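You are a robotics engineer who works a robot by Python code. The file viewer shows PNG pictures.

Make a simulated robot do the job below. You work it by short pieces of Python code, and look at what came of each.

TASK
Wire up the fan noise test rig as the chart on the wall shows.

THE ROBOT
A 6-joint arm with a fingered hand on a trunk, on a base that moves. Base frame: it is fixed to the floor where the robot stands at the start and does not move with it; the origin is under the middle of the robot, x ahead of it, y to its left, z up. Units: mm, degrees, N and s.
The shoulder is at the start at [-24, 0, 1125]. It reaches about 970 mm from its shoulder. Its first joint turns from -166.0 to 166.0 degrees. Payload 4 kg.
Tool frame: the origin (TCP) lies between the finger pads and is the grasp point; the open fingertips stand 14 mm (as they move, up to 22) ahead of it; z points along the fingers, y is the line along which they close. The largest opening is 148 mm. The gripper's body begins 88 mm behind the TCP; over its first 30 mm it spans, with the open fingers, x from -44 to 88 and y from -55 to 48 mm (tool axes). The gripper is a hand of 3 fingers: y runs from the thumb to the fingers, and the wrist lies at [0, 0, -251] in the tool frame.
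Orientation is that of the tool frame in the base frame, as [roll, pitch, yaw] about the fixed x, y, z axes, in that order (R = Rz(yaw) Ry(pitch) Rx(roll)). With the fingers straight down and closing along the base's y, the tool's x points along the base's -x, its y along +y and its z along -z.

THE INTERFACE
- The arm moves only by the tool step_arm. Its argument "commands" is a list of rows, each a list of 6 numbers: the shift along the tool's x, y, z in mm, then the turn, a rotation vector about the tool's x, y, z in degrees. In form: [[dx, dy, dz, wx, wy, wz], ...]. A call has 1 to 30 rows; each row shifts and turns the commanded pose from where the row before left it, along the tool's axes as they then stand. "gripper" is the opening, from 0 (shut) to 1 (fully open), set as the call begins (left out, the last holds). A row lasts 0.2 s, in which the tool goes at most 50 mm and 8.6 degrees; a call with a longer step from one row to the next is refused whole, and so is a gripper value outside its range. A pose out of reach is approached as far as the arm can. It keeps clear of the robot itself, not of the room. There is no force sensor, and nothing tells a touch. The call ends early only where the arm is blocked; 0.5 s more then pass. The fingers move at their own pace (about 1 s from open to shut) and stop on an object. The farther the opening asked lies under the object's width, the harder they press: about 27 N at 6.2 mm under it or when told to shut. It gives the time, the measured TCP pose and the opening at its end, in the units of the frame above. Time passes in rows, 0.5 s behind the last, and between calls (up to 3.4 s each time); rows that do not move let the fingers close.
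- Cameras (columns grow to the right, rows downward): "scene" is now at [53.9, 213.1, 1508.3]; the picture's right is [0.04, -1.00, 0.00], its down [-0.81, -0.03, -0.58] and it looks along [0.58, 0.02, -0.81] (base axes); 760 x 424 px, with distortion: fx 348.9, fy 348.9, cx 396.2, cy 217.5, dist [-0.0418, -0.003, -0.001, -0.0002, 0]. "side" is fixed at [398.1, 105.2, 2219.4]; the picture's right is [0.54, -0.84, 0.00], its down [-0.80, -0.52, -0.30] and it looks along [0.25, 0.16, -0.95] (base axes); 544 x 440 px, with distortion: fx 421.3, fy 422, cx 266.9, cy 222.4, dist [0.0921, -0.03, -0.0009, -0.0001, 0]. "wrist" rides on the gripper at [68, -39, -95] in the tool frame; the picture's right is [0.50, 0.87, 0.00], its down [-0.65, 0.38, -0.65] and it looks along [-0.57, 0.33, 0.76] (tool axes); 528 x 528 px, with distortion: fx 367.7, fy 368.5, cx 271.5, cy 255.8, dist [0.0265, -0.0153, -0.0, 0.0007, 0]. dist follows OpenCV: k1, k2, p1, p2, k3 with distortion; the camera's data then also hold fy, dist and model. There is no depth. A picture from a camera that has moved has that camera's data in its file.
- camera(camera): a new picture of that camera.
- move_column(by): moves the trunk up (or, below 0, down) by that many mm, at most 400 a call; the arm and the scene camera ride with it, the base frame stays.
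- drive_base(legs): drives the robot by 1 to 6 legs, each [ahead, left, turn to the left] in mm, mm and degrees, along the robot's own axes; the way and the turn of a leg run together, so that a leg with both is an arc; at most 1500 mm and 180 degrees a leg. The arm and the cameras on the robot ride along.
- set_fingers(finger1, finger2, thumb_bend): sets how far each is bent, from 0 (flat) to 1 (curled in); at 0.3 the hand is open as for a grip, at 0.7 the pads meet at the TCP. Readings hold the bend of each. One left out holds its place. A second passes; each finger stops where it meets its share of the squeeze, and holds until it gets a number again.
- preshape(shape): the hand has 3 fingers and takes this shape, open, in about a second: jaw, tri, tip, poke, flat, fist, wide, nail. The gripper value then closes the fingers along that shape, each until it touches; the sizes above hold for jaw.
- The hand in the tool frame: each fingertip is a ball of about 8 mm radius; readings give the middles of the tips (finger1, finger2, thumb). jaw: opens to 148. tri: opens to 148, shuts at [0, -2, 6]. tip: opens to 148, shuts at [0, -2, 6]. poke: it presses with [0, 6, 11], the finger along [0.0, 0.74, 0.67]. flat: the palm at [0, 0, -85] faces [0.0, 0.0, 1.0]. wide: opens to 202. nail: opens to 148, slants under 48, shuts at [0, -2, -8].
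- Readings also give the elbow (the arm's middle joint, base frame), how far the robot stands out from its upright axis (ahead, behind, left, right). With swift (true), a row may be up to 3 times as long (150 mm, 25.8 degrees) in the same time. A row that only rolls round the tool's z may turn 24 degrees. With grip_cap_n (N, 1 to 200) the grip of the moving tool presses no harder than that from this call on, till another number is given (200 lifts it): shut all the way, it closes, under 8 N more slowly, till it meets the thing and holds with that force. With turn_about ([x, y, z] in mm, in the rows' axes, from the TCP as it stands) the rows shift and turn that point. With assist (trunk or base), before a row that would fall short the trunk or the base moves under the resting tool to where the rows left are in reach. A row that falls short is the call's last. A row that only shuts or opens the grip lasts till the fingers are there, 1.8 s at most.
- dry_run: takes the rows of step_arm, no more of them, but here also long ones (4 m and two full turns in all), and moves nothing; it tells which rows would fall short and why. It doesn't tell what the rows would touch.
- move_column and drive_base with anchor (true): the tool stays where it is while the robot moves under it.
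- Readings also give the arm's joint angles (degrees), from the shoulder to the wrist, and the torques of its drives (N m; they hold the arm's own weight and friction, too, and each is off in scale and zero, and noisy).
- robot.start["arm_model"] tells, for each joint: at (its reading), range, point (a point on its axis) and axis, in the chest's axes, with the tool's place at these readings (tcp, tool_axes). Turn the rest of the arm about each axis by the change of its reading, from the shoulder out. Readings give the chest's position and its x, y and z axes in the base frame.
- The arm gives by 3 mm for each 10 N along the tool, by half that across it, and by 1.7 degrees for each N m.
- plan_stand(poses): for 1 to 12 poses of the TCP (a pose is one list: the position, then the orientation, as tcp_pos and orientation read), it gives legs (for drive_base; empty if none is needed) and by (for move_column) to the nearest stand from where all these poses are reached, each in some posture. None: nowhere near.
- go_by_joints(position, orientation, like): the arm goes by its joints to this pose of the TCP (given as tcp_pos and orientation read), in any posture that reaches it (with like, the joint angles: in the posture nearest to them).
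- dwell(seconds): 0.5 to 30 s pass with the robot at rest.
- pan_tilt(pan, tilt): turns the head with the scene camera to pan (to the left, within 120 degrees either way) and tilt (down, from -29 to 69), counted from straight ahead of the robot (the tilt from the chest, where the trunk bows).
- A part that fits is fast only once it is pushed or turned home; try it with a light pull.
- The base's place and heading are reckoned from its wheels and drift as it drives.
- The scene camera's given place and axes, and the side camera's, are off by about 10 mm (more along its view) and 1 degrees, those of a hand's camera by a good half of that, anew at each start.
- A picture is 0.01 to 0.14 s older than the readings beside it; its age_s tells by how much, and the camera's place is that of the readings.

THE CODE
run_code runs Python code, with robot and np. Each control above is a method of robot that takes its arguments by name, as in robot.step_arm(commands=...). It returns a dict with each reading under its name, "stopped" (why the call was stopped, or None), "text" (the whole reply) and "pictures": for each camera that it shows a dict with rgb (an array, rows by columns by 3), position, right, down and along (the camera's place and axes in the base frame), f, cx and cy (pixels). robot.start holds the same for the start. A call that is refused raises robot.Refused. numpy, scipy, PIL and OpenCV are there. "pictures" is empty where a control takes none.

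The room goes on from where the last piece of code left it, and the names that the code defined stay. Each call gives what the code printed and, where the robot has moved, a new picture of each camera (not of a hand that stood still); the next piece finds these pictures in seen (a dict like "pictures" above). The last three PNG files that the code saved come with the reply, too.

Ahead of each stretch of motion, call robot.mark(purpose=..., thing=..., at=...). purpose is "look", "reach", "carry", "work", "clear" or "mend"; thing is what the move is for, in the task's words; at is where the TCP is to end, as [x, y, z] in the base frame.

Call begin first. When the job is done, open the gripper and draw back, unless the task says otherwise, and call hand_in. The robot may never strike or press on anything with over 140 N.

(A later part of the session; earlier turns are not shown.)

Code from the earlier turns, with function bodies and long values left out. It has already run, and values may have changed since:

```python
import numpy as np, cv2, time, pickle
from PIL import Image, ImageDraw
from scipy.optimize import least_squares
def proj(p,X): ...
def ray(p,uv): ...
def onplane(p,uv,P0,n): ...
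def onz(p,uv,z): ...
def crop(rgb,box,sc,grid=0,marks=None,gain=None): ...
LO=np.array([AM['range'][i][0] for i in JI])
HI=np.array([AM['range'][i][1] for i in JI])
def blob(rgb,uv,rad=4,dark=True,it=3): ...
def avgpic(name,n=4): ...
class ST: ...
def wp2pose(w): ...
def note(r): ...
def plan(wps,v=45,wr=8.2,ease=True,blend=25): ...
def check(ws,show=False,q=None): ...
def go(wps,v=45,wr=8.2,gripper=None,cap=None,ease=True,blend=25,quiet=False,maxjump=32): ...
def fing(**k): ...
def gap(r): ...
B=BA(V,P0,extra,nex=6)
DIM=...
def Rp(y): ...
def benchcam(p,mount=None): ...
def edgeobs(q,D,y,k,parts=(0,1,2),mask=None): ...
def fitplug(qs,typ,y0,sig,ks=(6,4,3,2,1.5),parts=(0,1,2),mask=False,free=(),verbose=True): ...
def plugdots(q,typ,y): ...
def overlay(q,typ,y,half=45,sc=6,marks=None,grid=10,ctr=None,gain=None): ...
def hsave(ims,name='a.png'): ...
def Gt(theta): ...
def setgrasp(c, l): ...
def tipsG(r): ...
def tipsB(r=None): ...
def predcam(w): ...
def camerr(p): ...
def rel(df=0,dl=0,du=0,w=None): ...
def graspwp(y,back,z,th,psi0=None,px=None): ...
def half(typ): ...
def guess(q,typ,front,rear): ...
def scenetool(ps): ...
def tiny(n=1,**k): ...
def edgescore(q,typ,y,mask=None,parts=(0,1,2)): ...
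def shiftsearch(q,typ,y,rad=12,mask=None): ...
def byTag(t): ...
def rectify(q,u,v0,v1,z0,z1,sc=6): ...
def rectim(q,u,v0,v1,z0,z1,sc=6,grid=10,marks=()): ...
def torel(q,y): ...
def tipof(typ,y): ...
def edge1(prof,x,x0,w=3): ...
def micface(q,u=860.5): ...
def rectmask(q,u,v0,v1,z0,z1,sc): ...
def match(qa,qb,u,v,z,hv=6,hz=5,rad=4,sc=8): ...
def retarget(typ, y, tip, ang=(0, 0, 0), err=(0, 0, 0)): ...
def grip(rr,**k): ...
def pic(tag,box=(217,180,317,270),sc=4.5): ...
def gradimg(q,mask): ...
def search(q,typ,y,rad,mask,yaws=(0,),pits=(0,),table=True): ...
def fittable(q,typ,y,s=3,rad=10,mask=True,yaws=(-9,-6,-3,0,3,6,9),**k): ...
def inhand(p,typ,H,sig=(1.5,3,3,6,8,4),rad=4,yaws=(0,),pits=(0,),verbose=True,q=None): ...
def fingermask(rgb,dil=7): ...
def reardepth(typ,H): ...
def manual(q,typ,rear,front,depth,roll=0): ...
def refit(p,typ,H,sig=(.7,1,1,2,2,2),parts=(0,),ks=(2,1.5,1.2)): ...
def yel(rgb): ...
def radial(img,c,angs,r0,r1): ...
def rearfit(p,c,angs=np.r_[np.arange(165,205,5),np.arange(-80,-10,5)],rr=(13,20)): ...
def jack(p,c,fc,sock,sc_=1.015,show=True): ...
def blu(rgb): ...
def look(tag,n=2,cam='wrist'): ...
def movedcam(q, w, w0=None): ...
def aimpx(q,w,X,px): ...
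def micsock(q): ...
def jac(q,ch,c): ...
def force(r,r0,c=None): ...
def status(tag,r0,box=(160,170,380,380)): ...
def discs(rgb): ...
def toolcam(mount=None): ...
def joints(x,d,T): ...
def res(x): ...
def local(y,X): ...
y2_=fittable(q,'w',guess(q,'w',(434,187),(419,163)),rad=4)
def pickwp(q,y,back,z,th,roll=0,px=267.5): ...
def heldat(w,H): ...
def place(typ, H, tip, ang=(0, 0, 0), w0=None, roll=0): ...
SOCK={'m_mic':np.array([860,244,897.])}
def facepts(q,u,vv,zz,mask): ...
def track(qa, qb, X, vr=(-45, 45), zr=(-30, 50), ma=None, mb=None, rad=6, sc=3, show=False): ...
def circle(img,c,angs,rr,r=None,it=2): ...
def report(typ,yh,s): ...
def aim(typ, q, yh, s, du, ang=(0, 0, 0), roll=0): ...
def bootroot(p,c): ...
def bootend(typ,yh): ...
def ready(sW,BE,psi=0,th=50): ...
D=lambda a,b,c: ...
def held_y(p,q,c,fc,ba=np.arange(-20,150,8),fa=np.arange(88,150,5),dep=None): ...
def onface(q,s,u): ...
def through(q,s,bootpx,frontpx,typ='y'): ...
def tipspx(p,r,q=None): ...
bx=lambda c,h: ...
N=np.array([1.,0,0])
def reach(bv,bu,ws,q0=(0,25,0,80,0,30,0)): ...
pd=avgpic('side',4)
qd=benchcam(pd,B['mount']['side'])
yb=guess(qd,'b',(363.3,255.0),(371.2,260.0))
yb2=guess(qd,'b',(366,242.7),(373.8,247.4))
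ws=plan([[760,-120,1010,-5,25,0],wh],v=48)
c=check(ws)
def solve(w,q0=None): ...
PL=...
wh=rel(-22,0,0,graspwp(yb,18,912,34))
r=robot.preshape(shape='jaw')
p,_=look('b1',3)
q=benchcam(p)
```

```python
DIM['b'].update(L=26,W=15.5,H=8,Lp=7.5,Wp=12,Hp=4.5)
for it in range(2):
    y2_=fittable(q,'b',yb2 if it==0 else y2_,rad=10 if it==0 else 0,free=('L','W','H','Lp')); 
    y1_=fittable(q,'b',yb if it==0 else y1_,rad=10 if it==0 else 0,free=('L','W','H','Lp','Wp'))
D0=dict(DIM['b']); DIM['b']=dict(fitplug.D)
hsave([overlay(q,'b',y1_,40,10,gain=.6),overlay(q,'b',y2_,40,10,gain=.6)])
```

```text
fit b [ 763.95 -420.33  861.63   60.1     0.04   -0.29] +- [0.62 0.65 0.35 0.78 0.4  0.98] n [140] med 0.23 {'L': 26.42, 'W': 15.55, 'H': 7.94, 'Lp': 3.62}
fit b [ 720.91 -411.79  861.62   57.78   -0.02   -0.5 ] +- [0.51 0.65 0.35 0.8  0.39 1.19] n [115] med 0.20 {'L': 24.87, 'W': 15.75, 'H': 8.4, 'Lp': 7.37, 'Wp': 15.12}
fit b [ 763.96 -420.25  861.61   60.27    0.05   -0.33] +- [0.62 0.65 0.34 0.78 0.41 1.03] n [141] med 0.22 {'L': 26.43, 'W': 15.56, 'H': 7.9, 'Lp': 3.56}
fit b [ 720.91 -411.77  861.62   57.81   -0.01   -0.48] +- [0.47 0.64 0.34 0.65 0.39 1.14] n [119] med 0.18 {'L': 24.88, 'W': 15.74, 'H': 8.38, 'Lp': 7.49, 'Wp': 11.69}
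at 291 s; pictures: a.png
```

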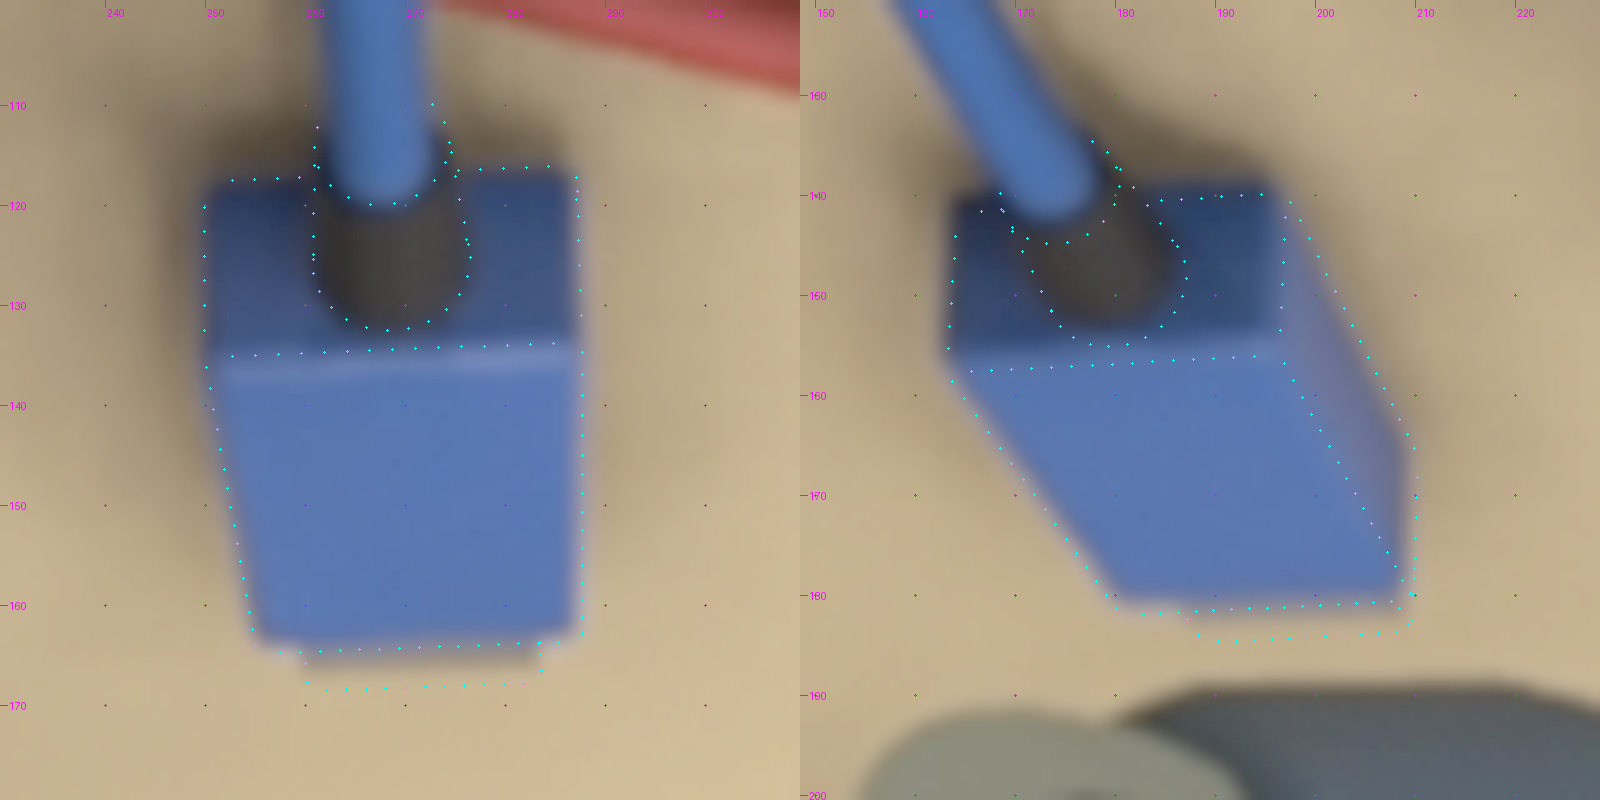

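```python
DIM['b'].update(L=25.6,W=15.6,H=8,Lp=7.5,Wp=11.7,Hp=3.8)
y=fittable(q,'b',y1_,rad=0)
yy=y.copy(); 
wg=pickwp(q,y,17.5,868.0,34,px=274); print(wg)
d=55.5-wg[3]; wg[3]=55.5
print(check(plan([wg+[0,0,10,0,0,0],wg],v=15))[2][-1])
r0=ST.r
go([rel(-3,0,12,wg),wg],v=[20,6],blend=10,cap=12)
status('b2',r0,(190,160,350,300))
```

```text
fit b [ 721.14 -411.59  861.7    57.51   -0.45   -0.61] +- [0.48 0.66 0.39 0.59 0.65 1.38] n [123] med 0.27 
[ 713.37 -430.3   868.     57.51   34.      0.  ]
[  37.45   31.84    0.     72.91   43.68   73.69 -169.91]
t 292.9 6 rows; at [ 713.37 -430.3   868.     55.5    34.      0.  ] err [ 1.01  3.71  2.49  0.25 -0.05  0.21] q [37.1, 31.7, 0.0, 72.9, 43.5, 74.0, -169.6]
tips(cam) [ 692.54 -415.12  868.82  692.9  -458.99  905.24  727.85 -434.85  870.02] hand [-12.18  24.7    5.   -21.62  -0.45 -45.3   -8.42 -15.58   6.1 ] cam [ 643.57 -528.13  912.55] F [ 1.57 -0.61 -6.89]
at 293 s; pictures: scene, wrist, side, a.png
```

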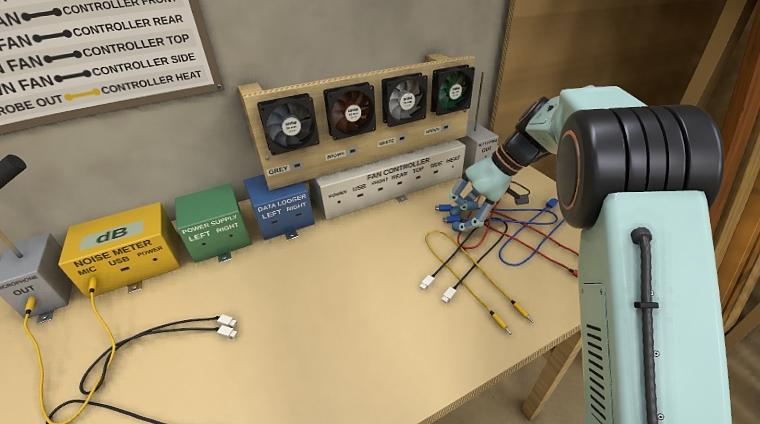

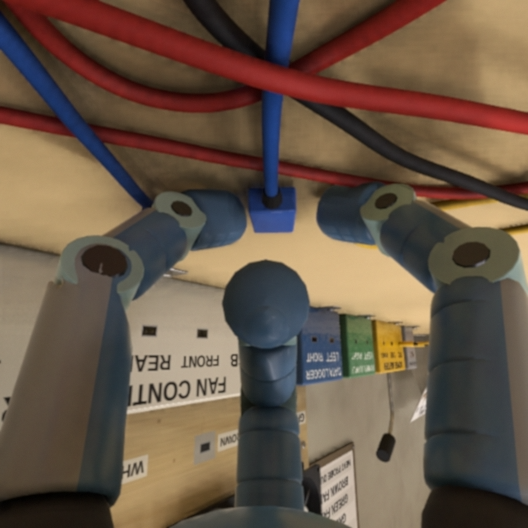

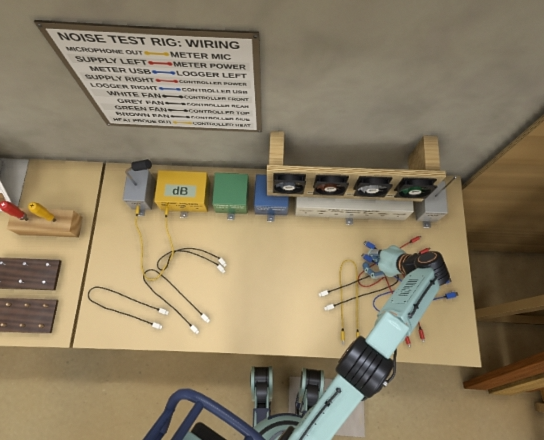

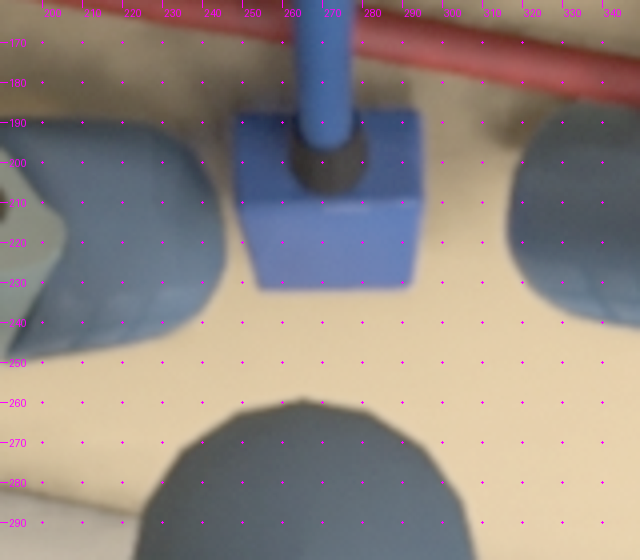

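```python
go([ST.w+[0,0,-1.5,0,0,0]],v=5,quiet=True)
fing(finger1=0.72)
status('b3',r0,(190,160,350,300)); a=Image.open('a.png').copy()
robot.mark(purpose='carry',thing='blue cable: first plug',at=wp2pose(ST.w+[0,0,15,0,0,0])[0].tolist())
go([rel(5,0,16)],v=8)
status('b4',r0,(190,160,350,300)); hsave([a,Image.open('a.png').copy()])
```

```text
bend [0.63, 1.0, 0.35] tips [ -9.67  20.25   4.6  -21.62  -0.45 -45.3   -8.   -14.66   6.3 ] gap 19.0 
tips(cam) [ 698.29 -416.14  869.06  693.93 -459.02  903.74  728.38 -433.99  868.58] hand [ -9.67  20.25   4.6  -21.62  -0.45 -45.3   -8.   -14.66   6.3 ] cam [ 644.59 -528.15  911.03] F [ 1.04 -0.57 -6.51]
t 295.6 4 rows; at [ 716.2  -426.18  882.5    55.5    34.      0.  ] err [-1.95  3.26 -0.51  0.3  -0.1   0.14] q [36.9, 30.7, 0.0, 72.5, 43.3, 74.6, -168.6]
tips(cam) [ 699.81 -415.66  878.8   696.22 -455.96  917.14  730.86 -433.22  881.26] hand [-13.84  19.42   6.2  -21.62  -0.45 -45.3   -9.88 -16.12   5.9 ] cam [ 646.88 -525.09  924.44] F [-0.26  0.22 -0.24]
at 296 s; pictures: scene, wrist, side, a.png
```

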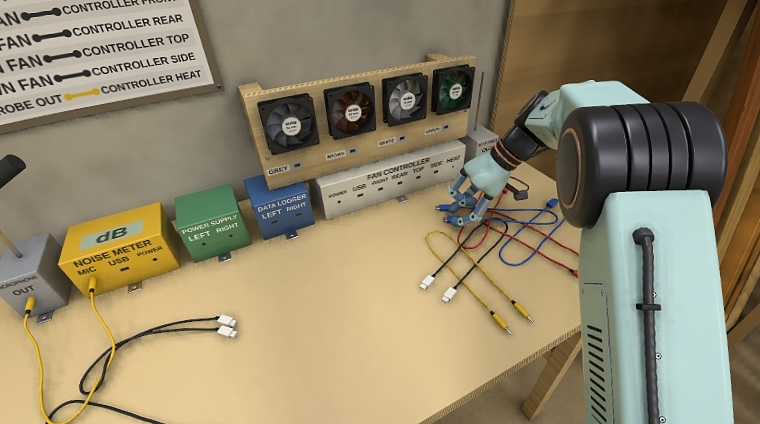

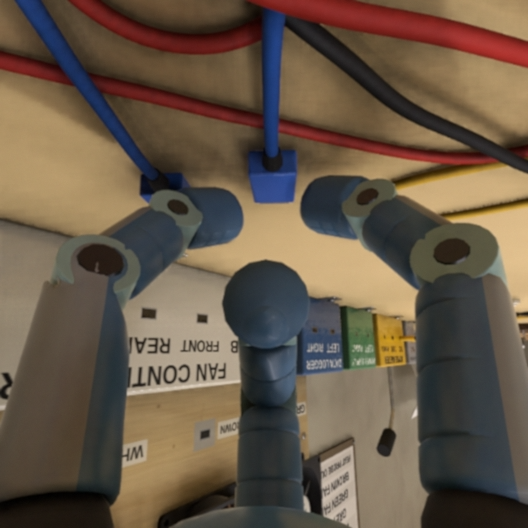

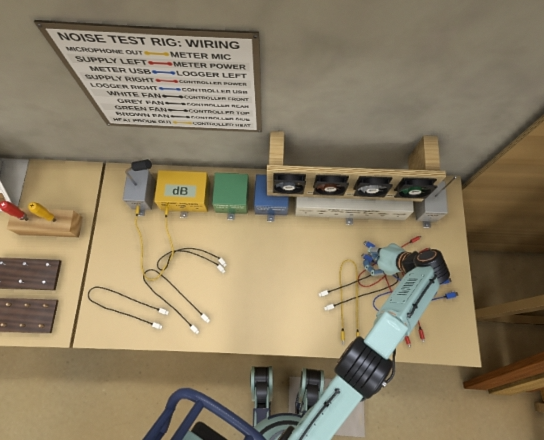

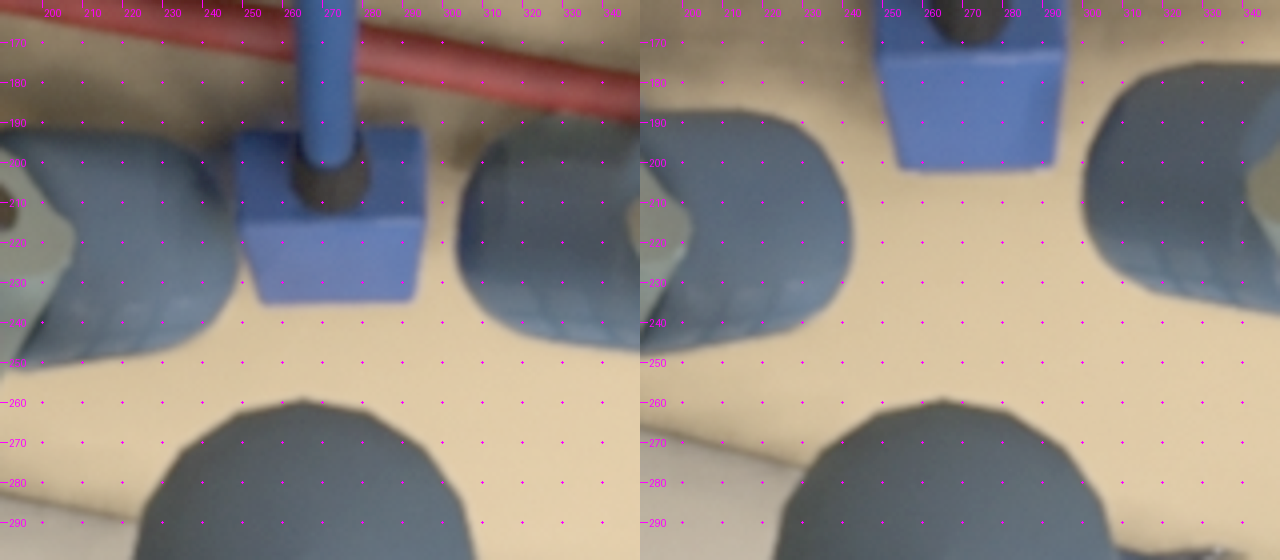

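```python
robot.mark(purpose='mend',thing='blue cable: first plug',at=wp2pose(wg)[0].tolist())
w_=wg.copy(); w_[2]=867.0
go([w_],v=8,cap=200)
fing(finger1=0.69)
status('b5',r0,(190,160,350,300))
```

```text
t 296.9 4 rows; at [ 713.37 -430.3   867.     55.5    34.      0.  ] err [-0.21  4.34  3.48  0.2   0.06  0.03] q [37.2, 31.5, 0.0, 73.3, 43.7, 73.6, -170.0]
bend [0.66, 1.0, 0.35] tips [ -5.44  12.38   7.3  -21.62  -0.45 -45.3   -9.88 -16.12   5.9 ] gap 12.9 
tips(cam) [ 706.08 -416.12  869.79  692.39 -458.68  904.34  727.03 -435.94  868.46] hand [ -5.44  12.38   7.3  -21.62  -0.45 -45.3   -9.88 -16.12   5.9 ] cam [ 643.05 -527.81  911.62] F [-0.26 -0.95 -6.42]
at 298 s; pictures: scene, wrist, side, a.png
```

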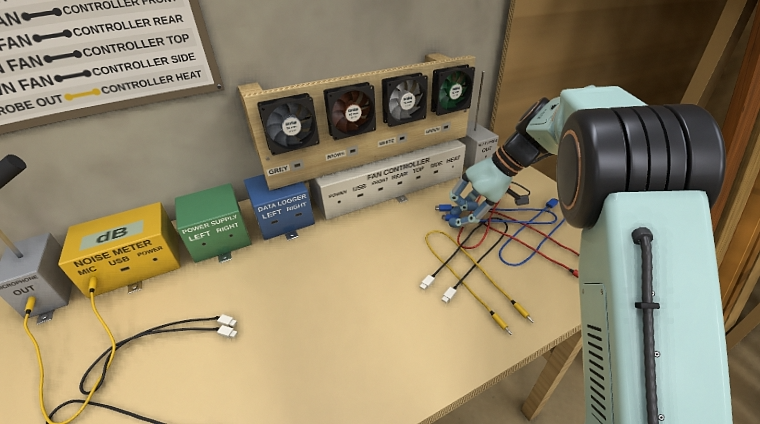

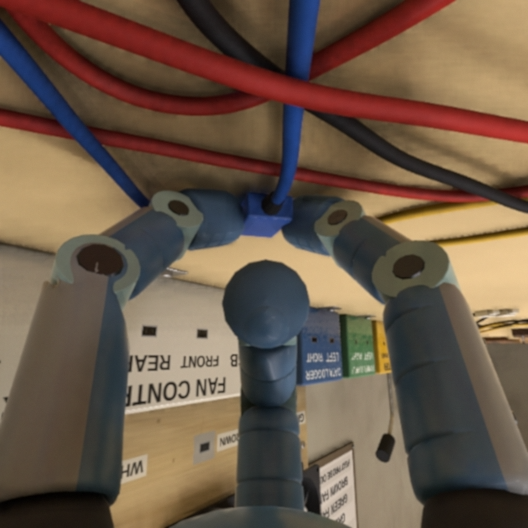

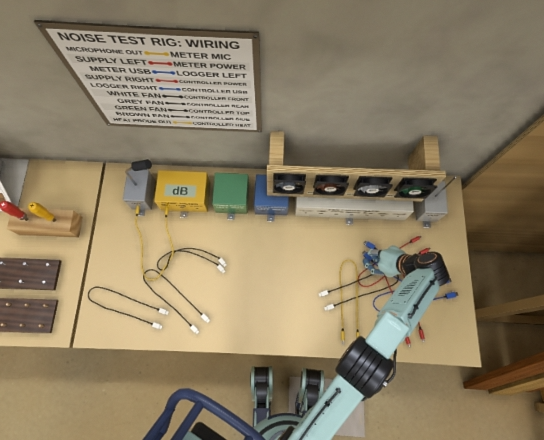

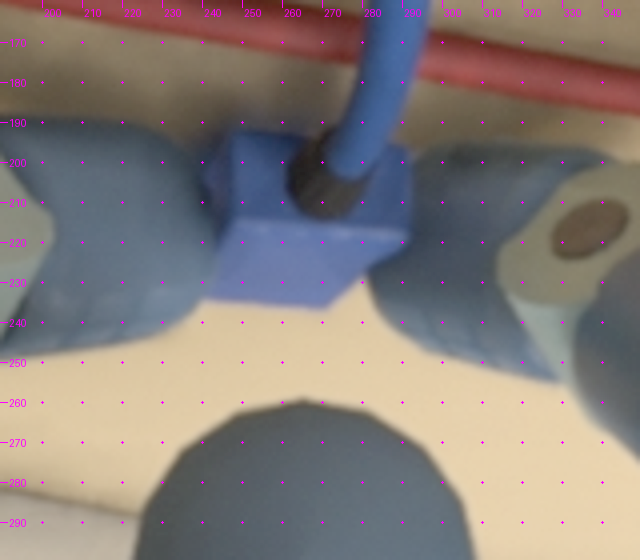

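```python
robot.mark(purpose='carry',thing='blue cable: first plug',at=wp2pose(ST.w+[0,0,18,0,0,0])[0].tolist())
go([rel(6,0,18)],v=8)
status('b6',r0,(190,160,350,300))
p,_=look('b6b',3); q=benchcam(p)
crop(p['rgb'],(220,180,310,260),11,10,None,0.6).save('b.png')
```

```text
t 299.6 4 rows; at [ 716.77 -425.35  885.     55.5    34.      0.  ] err [-1.13  1.4   0.28  0.3   0.06  0.03] q [36.9, 30.6, 0.0, 72.2, 43.3, 74.9, -168.3]
tips(cam) [ 710.52 -412.46  881.88  696.66 -454.83  920.94  733.22 -433.01  883.23] hand [ -8.01  12.13  11.   -21.62  -0.45 -45.3  -10.64 -18.22   7.6 ] cam [ 647.33 -523.96  928.24] F [-0.11  0.08  0.24]
at 300 s; pictures: scene, wrist, side, a.png, b.png
```

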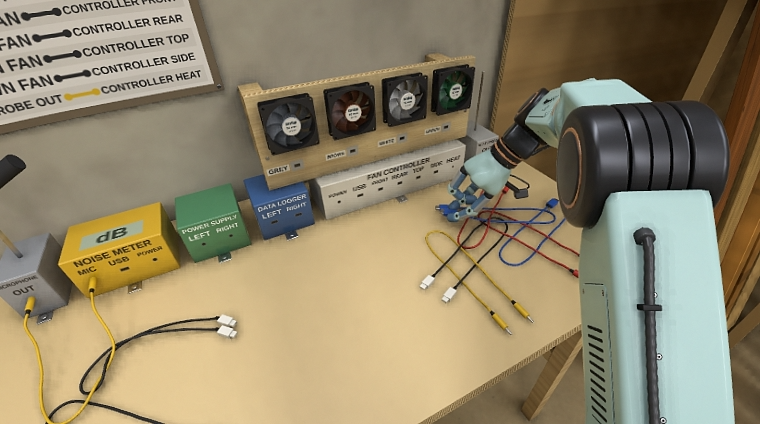

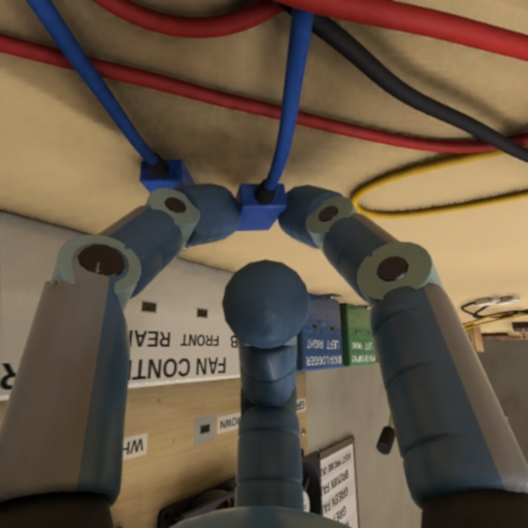

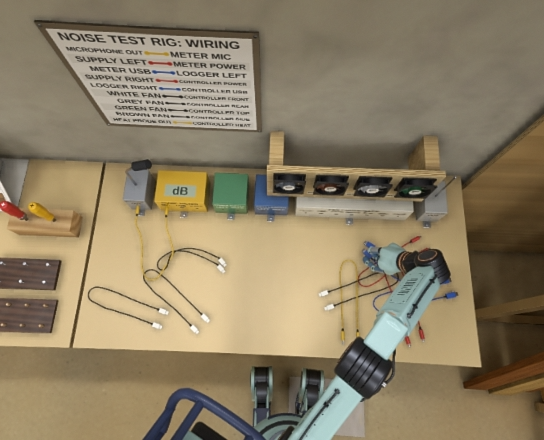

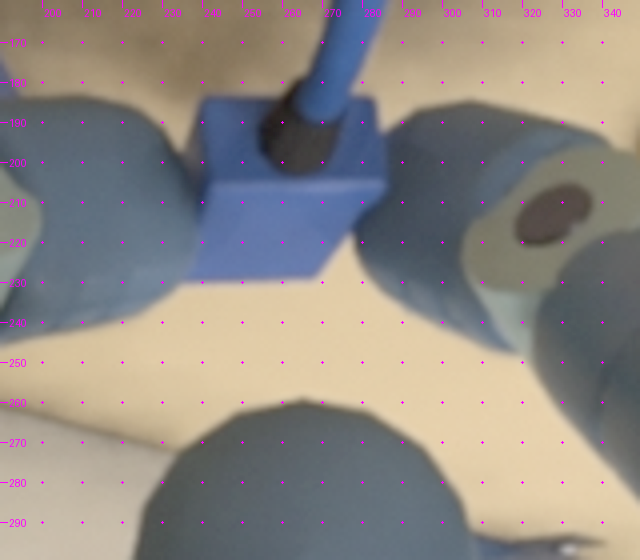

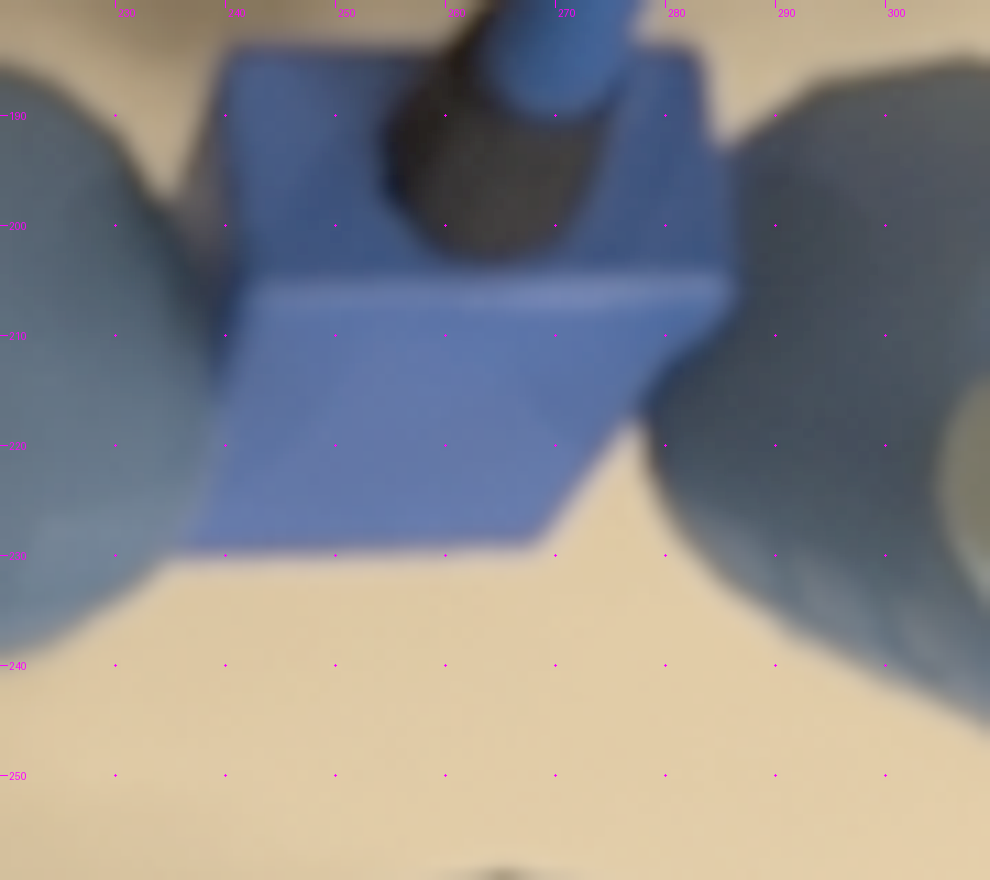

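```python
def corners(typ):
    D=DIM[typ];L,W,H=D['L'],D['W']/2,D['H']/2
    # names as seen in the (upside-down) wrist picture: R rear / F front; t plug top / b bottom; l image-left (plug right) / r image-right
    return {a+b+c:np.array([x,yv,z]) for a,x in(('R',-L),('F',0)) for b,z in(('t',H),('b',-H)) for c,yv in(('l',-W),('r',W))}
def pnp(q,typ,pts,y0=None):
    C=corners(typ); X=np.array([C[k] for k in pts]); U=np.array(list(pts.values()),float)
    if y0 is None: y0=np.r_[q['position']+ray(q,[U.mean(0)])[0]*145,ST.w[3],0,0]
    r=least_squares(lambda y:(proj(q,X@Rp(y).T+y[:3])-U).ravel(),y0); print('pnp',r.x,'rms %.2f'%np.sqrt(np.mean(r.fun**2))); return r.x
y=pnp(q,'b',{'Rtl':(241.5,205.3),'Rtr':(286.3,204.3),'Rbl':(239.7,183.8),'Rbr':(283.3,183.6),'Ftr':(268.7,229.3)})
y=fitplug(q,'b',y,[2,2,2,4,4,4],mask=True,ks=(2,1.5,1.2)); H=torel(q,y)
overlay(q,'b',y,40,11,gain=.6).save('a.png')
print('yaw in hand',y[3]-ST.w[3])
```

```text
pnp [ 734.24 -411.63  875.74   41.78    0.99   -6.43] rms 0.21
fit b [ 734.56 -411.29  875.45   41.3     0.59   -6.47] +- [0.86 1.17 0.54 0.85 0.62 1.64] n [78] med 0.25 
yaw in hand -14.2013699700438
at 300 s; pictures: a.png
```

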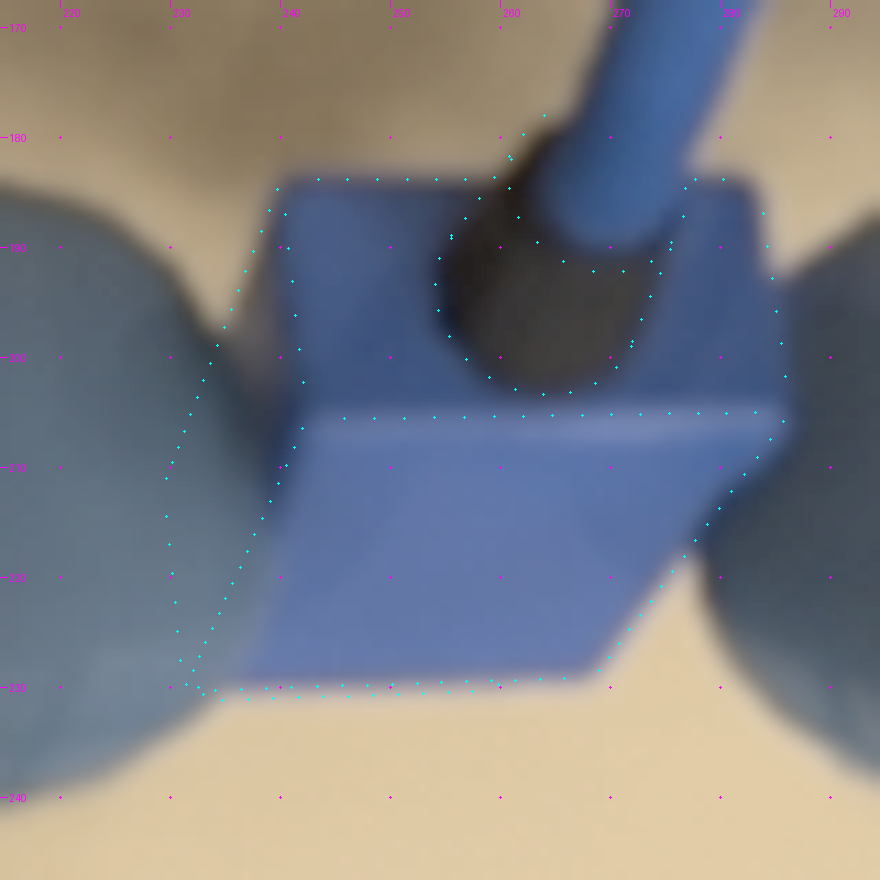

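```python
SOCK.update(m_usb=np.array([859.5,194.3,896.5]),m_pow=np.array([859,143.6,896.5]),s_l=np.array([857.7,57.4,896.5]),s_r=np.array([857.2,7.1,896.5]),l_l=np.array([856.3,-78.5,896.5]),l_r=np.array([855.8,-128.8,896.5]),
 c_pow=np.array([854.8,-218.7,896.5]),c_usb=np.array([854.3,-269,896.5]),c_front=np.array([853.8,-319,896.5]),c_rear=np.array([853.3,-369,896.5]),c_top=np.array([852.8,-419,896.5]),c_side=np.array([852.3,-469.5,896.5]),c_heat=np.array([851.8,-519.5,896.5]),probe=np.array([850.8,-624,896.5]))
s=SOCK['l_r']
wa=aim('b',q,y,s,-26,(-0.6,0,0)); print(wa)
qq=movedcam(q,wa); print(proj(qq,[s,s+[0,6,2.5],s+[0,-6,-2.5]]), heldat(wa,H))
mid1=np.array([745,-330,893,45,34,2]); mid2=np.array([775,-190,903,22,34,5])
ws=plan([mid1,mid2,wa],v=35); c=check(ws); print(len(ws),c[:2]); print(c[2][::2])
```

```text
[ 801.45 -130.35  906.49   13.96   35.04    6.23]
[[235.26 244.03]
 [247.64 248.33]
 [222.75 239.68]] [ 820.23 -132.21  895.64   -0.6    -0.      0.  ]
11 (np.float64(2.7253624549096584e-12), np.float64(11.009782266894078))
[[  36.19   29.54    0.     73.73   43.57   73.51 -166.96]
 [  30.1    24.27    0.     81.06   44.72   65.4  -158.15]
 [  22.64   19.03    0.     88.12   45.19   55.16 -145.86]
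 [  13.81   14.8     0.     93.5    42.84   43.71 -129.09]
 [   4.33   13.54    0.     94.58   34.96   33.84 -107.5 ]
 [  -1.05   14.49    0.     92.92   27.15   29.55  -92.59]]
at 300 s; pictures: none, as the robot has not moved
```

```python
robot.mark(purpose='carry',thing='blue plug to LOGGER RIGHT',at=wp2pose(wa)[0].tolist())
go([mid1,mid2,wa],v=35)
p,_=look('b7',3)
q,y,H=inhand(p,'b',H,sig=(2,2,2,5,8,5),rad=6,yaws=(-4,0,4),pits=(-6,-3,0,3,6,9))
overlay(q,'b',y,55,9,gain=.6,marks=None).save('a.png'); print(proj(q,s))
```

```text
t 302.3 11 rows; at [ 801.45 -130.35  906.49   13.96   35.04    6.23] err [-0.84  2.06  0.79  0.26  0.06  0.08] q [-1.2, 14.6, 0.0, 92.6, 27.1, 29.7, -92.5]
fit b [ 822.17 -132.38  901.19   -0.5     9.06   -0.04] +- [1.98 2.   1.71 5.   7.79 4.98] n [5] med 0.01 
[[238.88 244.69]]
at 302 s; pictures: scene, wrist, side, a.png
```

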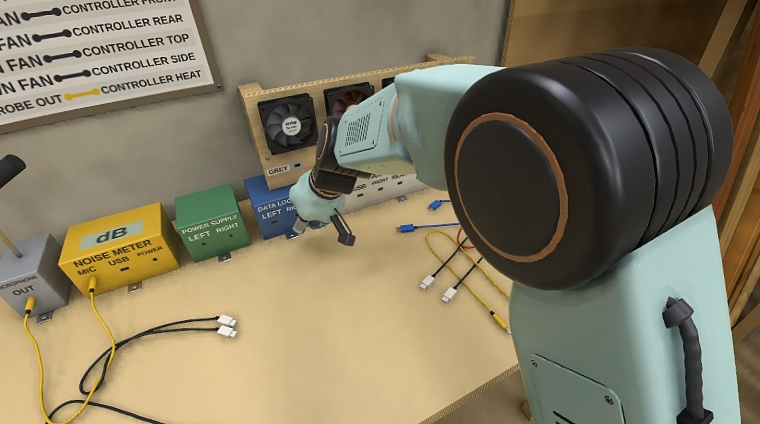

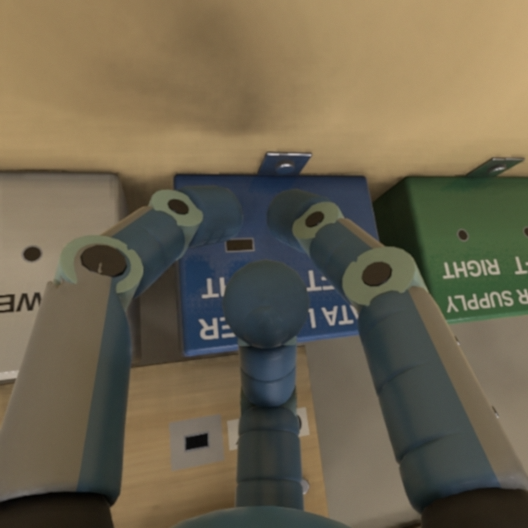

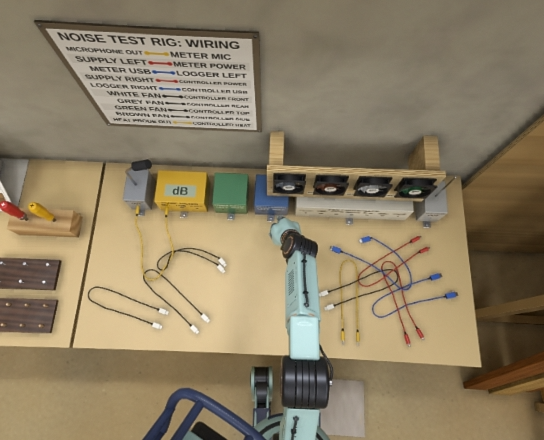

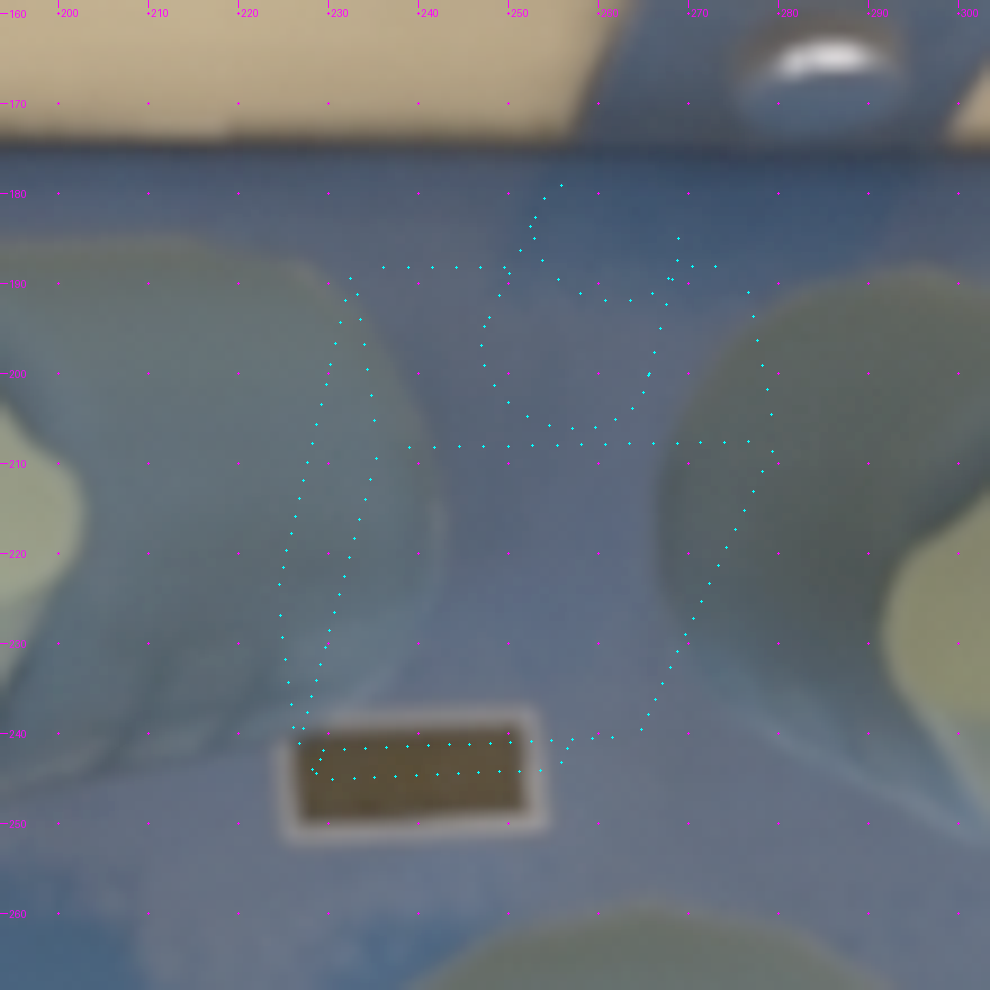

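```python
pd=avgpic('side',5); ps=avgpic('scene',5)
crop(pd['rgb'],(315,225,465,355),10,10).save('d.png')
def board(qd,u0=400,u1=880,v0=-760,v1=420,sc=1.6,grid=50,z=860):
    vv,uu=np.meshgrid(np.arange(v1,v0,-1/sc),np.arange(u1,u0,-1/sc))
    uv=proj(qd,np.c_[uu.ravel(),vv.ravel(),np.full(uu.size,z)]).reshape(*uu.shape,2).astype(np.float32)
    im=Image.fromarray(cv2.remap(qd['rgb'],uv[...,0],uv[...,1],cv2.INTER_CUBIC)); d=ImageDraw.Draw(im)
    for v in range(int(np.ceil(v0/grid)*grid),int(v1),grid):
        X=(v1-v)*sc; d.text((X+1,0),str(v),fill=(255,0,255))
        for u in range(int(np.ceil(u0/grid)*grid),int(u1),grid): Y=(u1-u)*sc; d.ellipse([X-1,Y-1,X+1,Y+1],fill=(255,0,255))
    for u in range(int(np.ceil(u0/grid)*grid),int(u1),grid): d.text((0,(u1-u)*sc-5),str(u),fill=(255,0,255))
    return im
qd=benchcam(pd,B['mount']['side']); board(qd,v0=-740,v1=-230,sc=3).save('d.png')
print(tipsG(ST.r),ST.r['bend'])
```

```text
[[ -5.98   7.03  10.  ]
 [-21.62  -0.45 -45.3 ]
 [ -9.95 -17.23   6.6 ]] [0.67, 1.0, 0.35]
at 302 s; pictures: d.png
```

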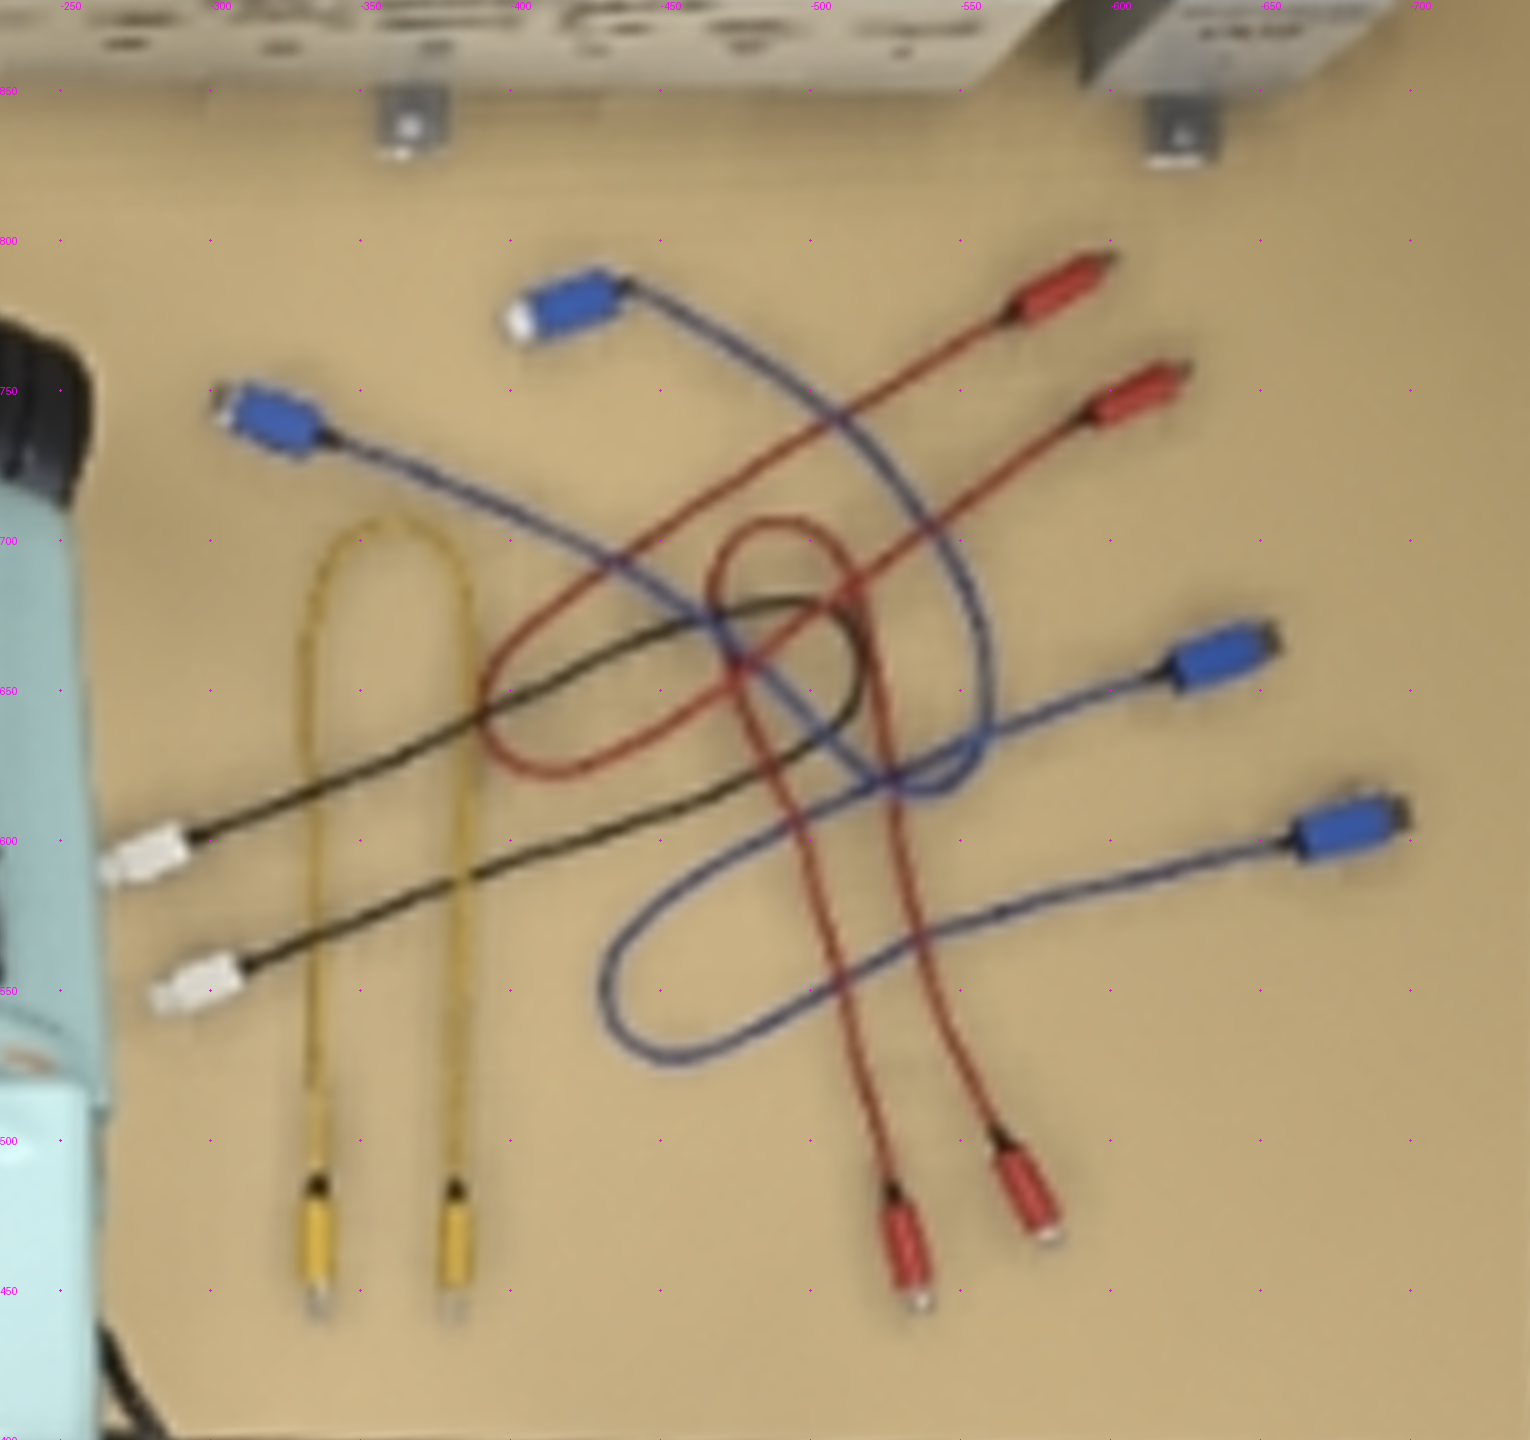

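```python
def fromboard(typ,front,rear):
    F=np.array(front,float);R_=np.array(rear,float);d=F-R_;d/=np.linalg.norm(d);m=(F+R_)/2+d*DIM[typ]['L']/2
    return np.r_[m,ST.zt+half(typ),np.degrees(np.arctan2(d[1],d[0])),0,0]
def bpx(x,y,v1,sc,u1=880): return (u1-y/sc,v1-x/sc)
yb=fromboard('b',bpx(236,407,-230,3),bpx(316,433,-230,3)); print(yb)
overlay(qd,'b',yb,15,16).save('a.png')
for th in (22,26,30,34):
    print(th,[ (psi,np.round(solve(np.r_[graspwp(yb,17,867,th)[:3],psi,th,0])[2][6],1)) for psi in (55,60,65,70,75)])
# socket reference from this view
p,_=look('b7b',3); q=benchcam(p); b=blob(p['rgb'],(239.5,244.5),(16,9)); print(b,onplane(q,[b],SOCK['l_r'],N),camerr(p))
qLR=q; sLR=onplane(q,[(239.3,244.6)],SOCK['l_r'],N)[0]
print('size',onplane(q,[(226.2,239.7),(252,238.6),(226.8,250.3),(252.6,249.2)],SOCK['l_r'],N))
```

```text
[ 743.96 -309.83  861.6    72.      0.      0.  ]
22 [(55, np.float64(-151.3)), (60, np.float64(-155.5)), (65, np.float64(-159.5)), (70, np.float64(-163.5)), (75, np.float64(-167.4))]
26 [(55, np.float64(-155.7)), (60, np.float64(-159.5)), (65, np.float64(-163.2)), (70, np.float64(-166.7)), (75, np.float64(-170.2))]
30 [(55, np.float64(-160.2)), (60, np.float64(-163.5)), (65, np.float64(-166.7)), (70, np.float64(-169.8)), (75, np.float64(-172.0))]
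34 [(55, np.float64(-164.5)), (60, np.float64(-167.3)), (65, np.float64(-170.0)), (70, np.float64(-172.0)), (75, np.float64(-172.0))]
[238.23 244.32] [[ 855.8  -129.11  896.29]] [1.06 1.94 0.8 ]
size [[ 855.8  -134.9   893.62]
 [ 855.8  -121.78  893.62]
 [ 855.8  -135.1   899.08]
 [ 855.8  -122.08  899.19]]
at 302 s; pictures: a.png
```

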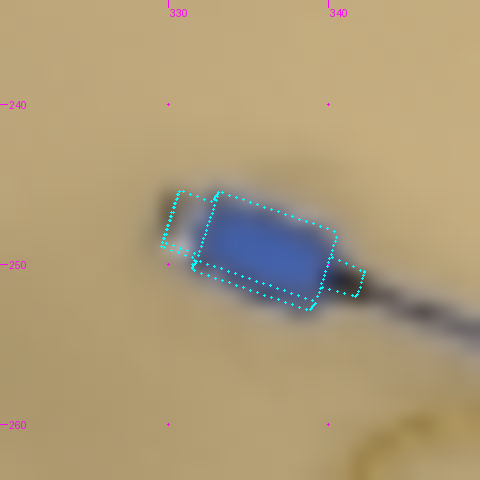

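```python
wh=rel(-20,0,0,graspwp(yb,17,908,29)); wh[3]=68
robot.mark(purpose='mend',thing='blue cable: first plug, picked again',at=wp2pose(graspwp(yb,17,867,29))[0].tolist())
go([[765,-170,925,24,33,3],wh],v=42,gripper=(2*16.5-16)/148,cap=200)
fing(finger2=1.0,finger1=0.60)
p,_=look('b8',3); q=benchcam(p); print(camerr(p))
y=fittable(q,'b',yb); overlay(q,'b',y,60,8,gain=.7).save('a.png')
```

```text
t 304.6 9 rows; at [ 732.52 -345.02  908.     68.     29.      0.  ] err [-2.4   4.28  1.43  0.24 -0.    0.23] q [27.2, 27.6, 0.0, 69.8, 35.4, 78.0, -166.1]
bend [0.6, 0.74, 0.67] tips [-13.53  22.36   5.8    3.26   4.24  -0.8   -2.22  -3.45  -0.9 ] gap 13.0 
[0.59 4.45 0.84]
fit b [ 743.78 -310.38  862.04   71.13    3.13    0.17] +- [0.46 1.19 0.85 0.43 0.7  0.8 ] n [156] med 0.26
at 306 s; pictures: scene, wrist, side, a.png
```

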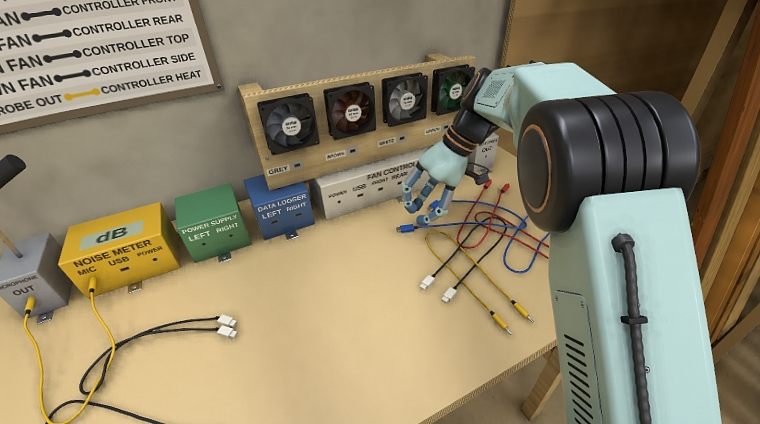

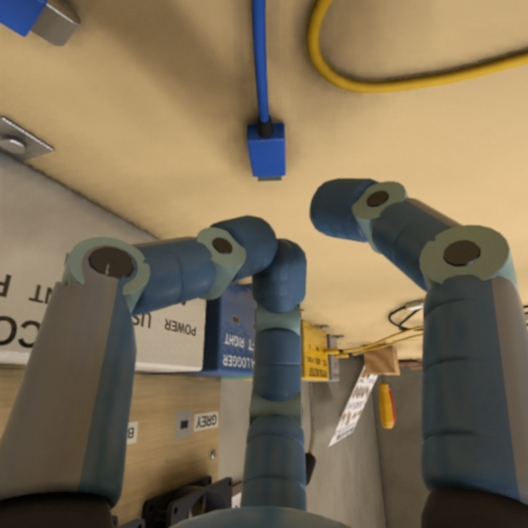

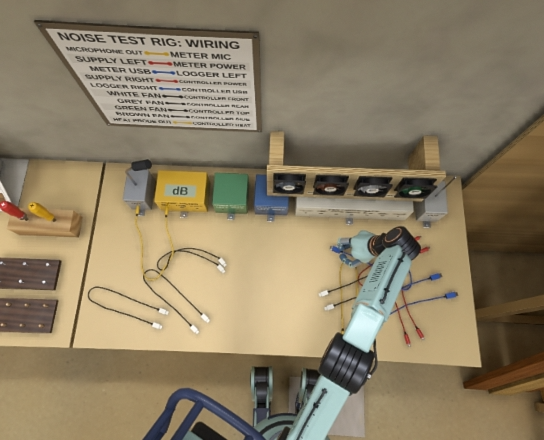

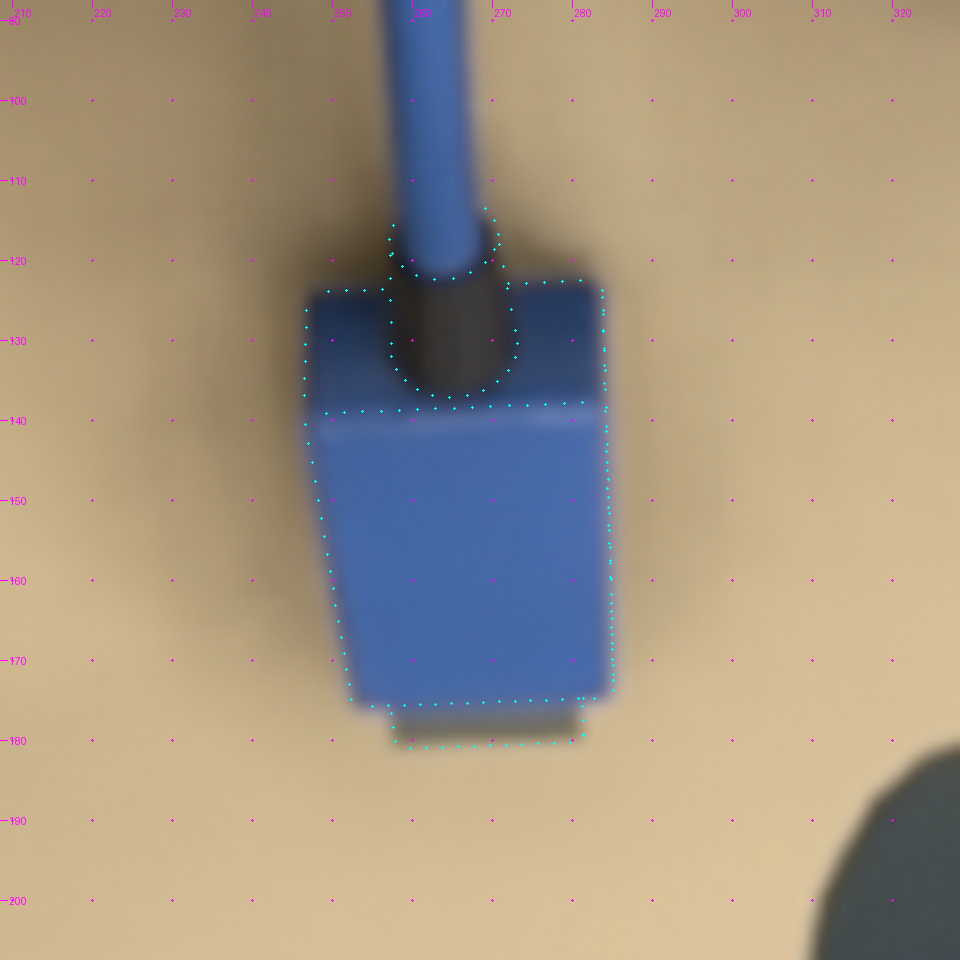

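```python
grip(24); grip(16.5)
fing(finger2=1.0,finger1=0.60)
p,_=look('b9',3); q=benchcam(p)
crop(p['rgb'],(190,110,350,300),5,10,None,0.7).save('a.png')
```

```text
t 306.3 [-11.83  20.92   6.6   23.15   0.49   5.5  -11.35 -20.46   5.9 ]
t 307.4 [-5.09  6.98  2.4   8.57  0.25  1.8  -5.45 -8.63  3.4 ]
bend [0.6, 0.91, 0.66] tips [-13.44  23.12   5.8  -21.43   0.48 -27.8   -8.47 -13.47   5.8 ] gap 20.9
at 309 s; pictures: scene, wrist, side, a.png
```

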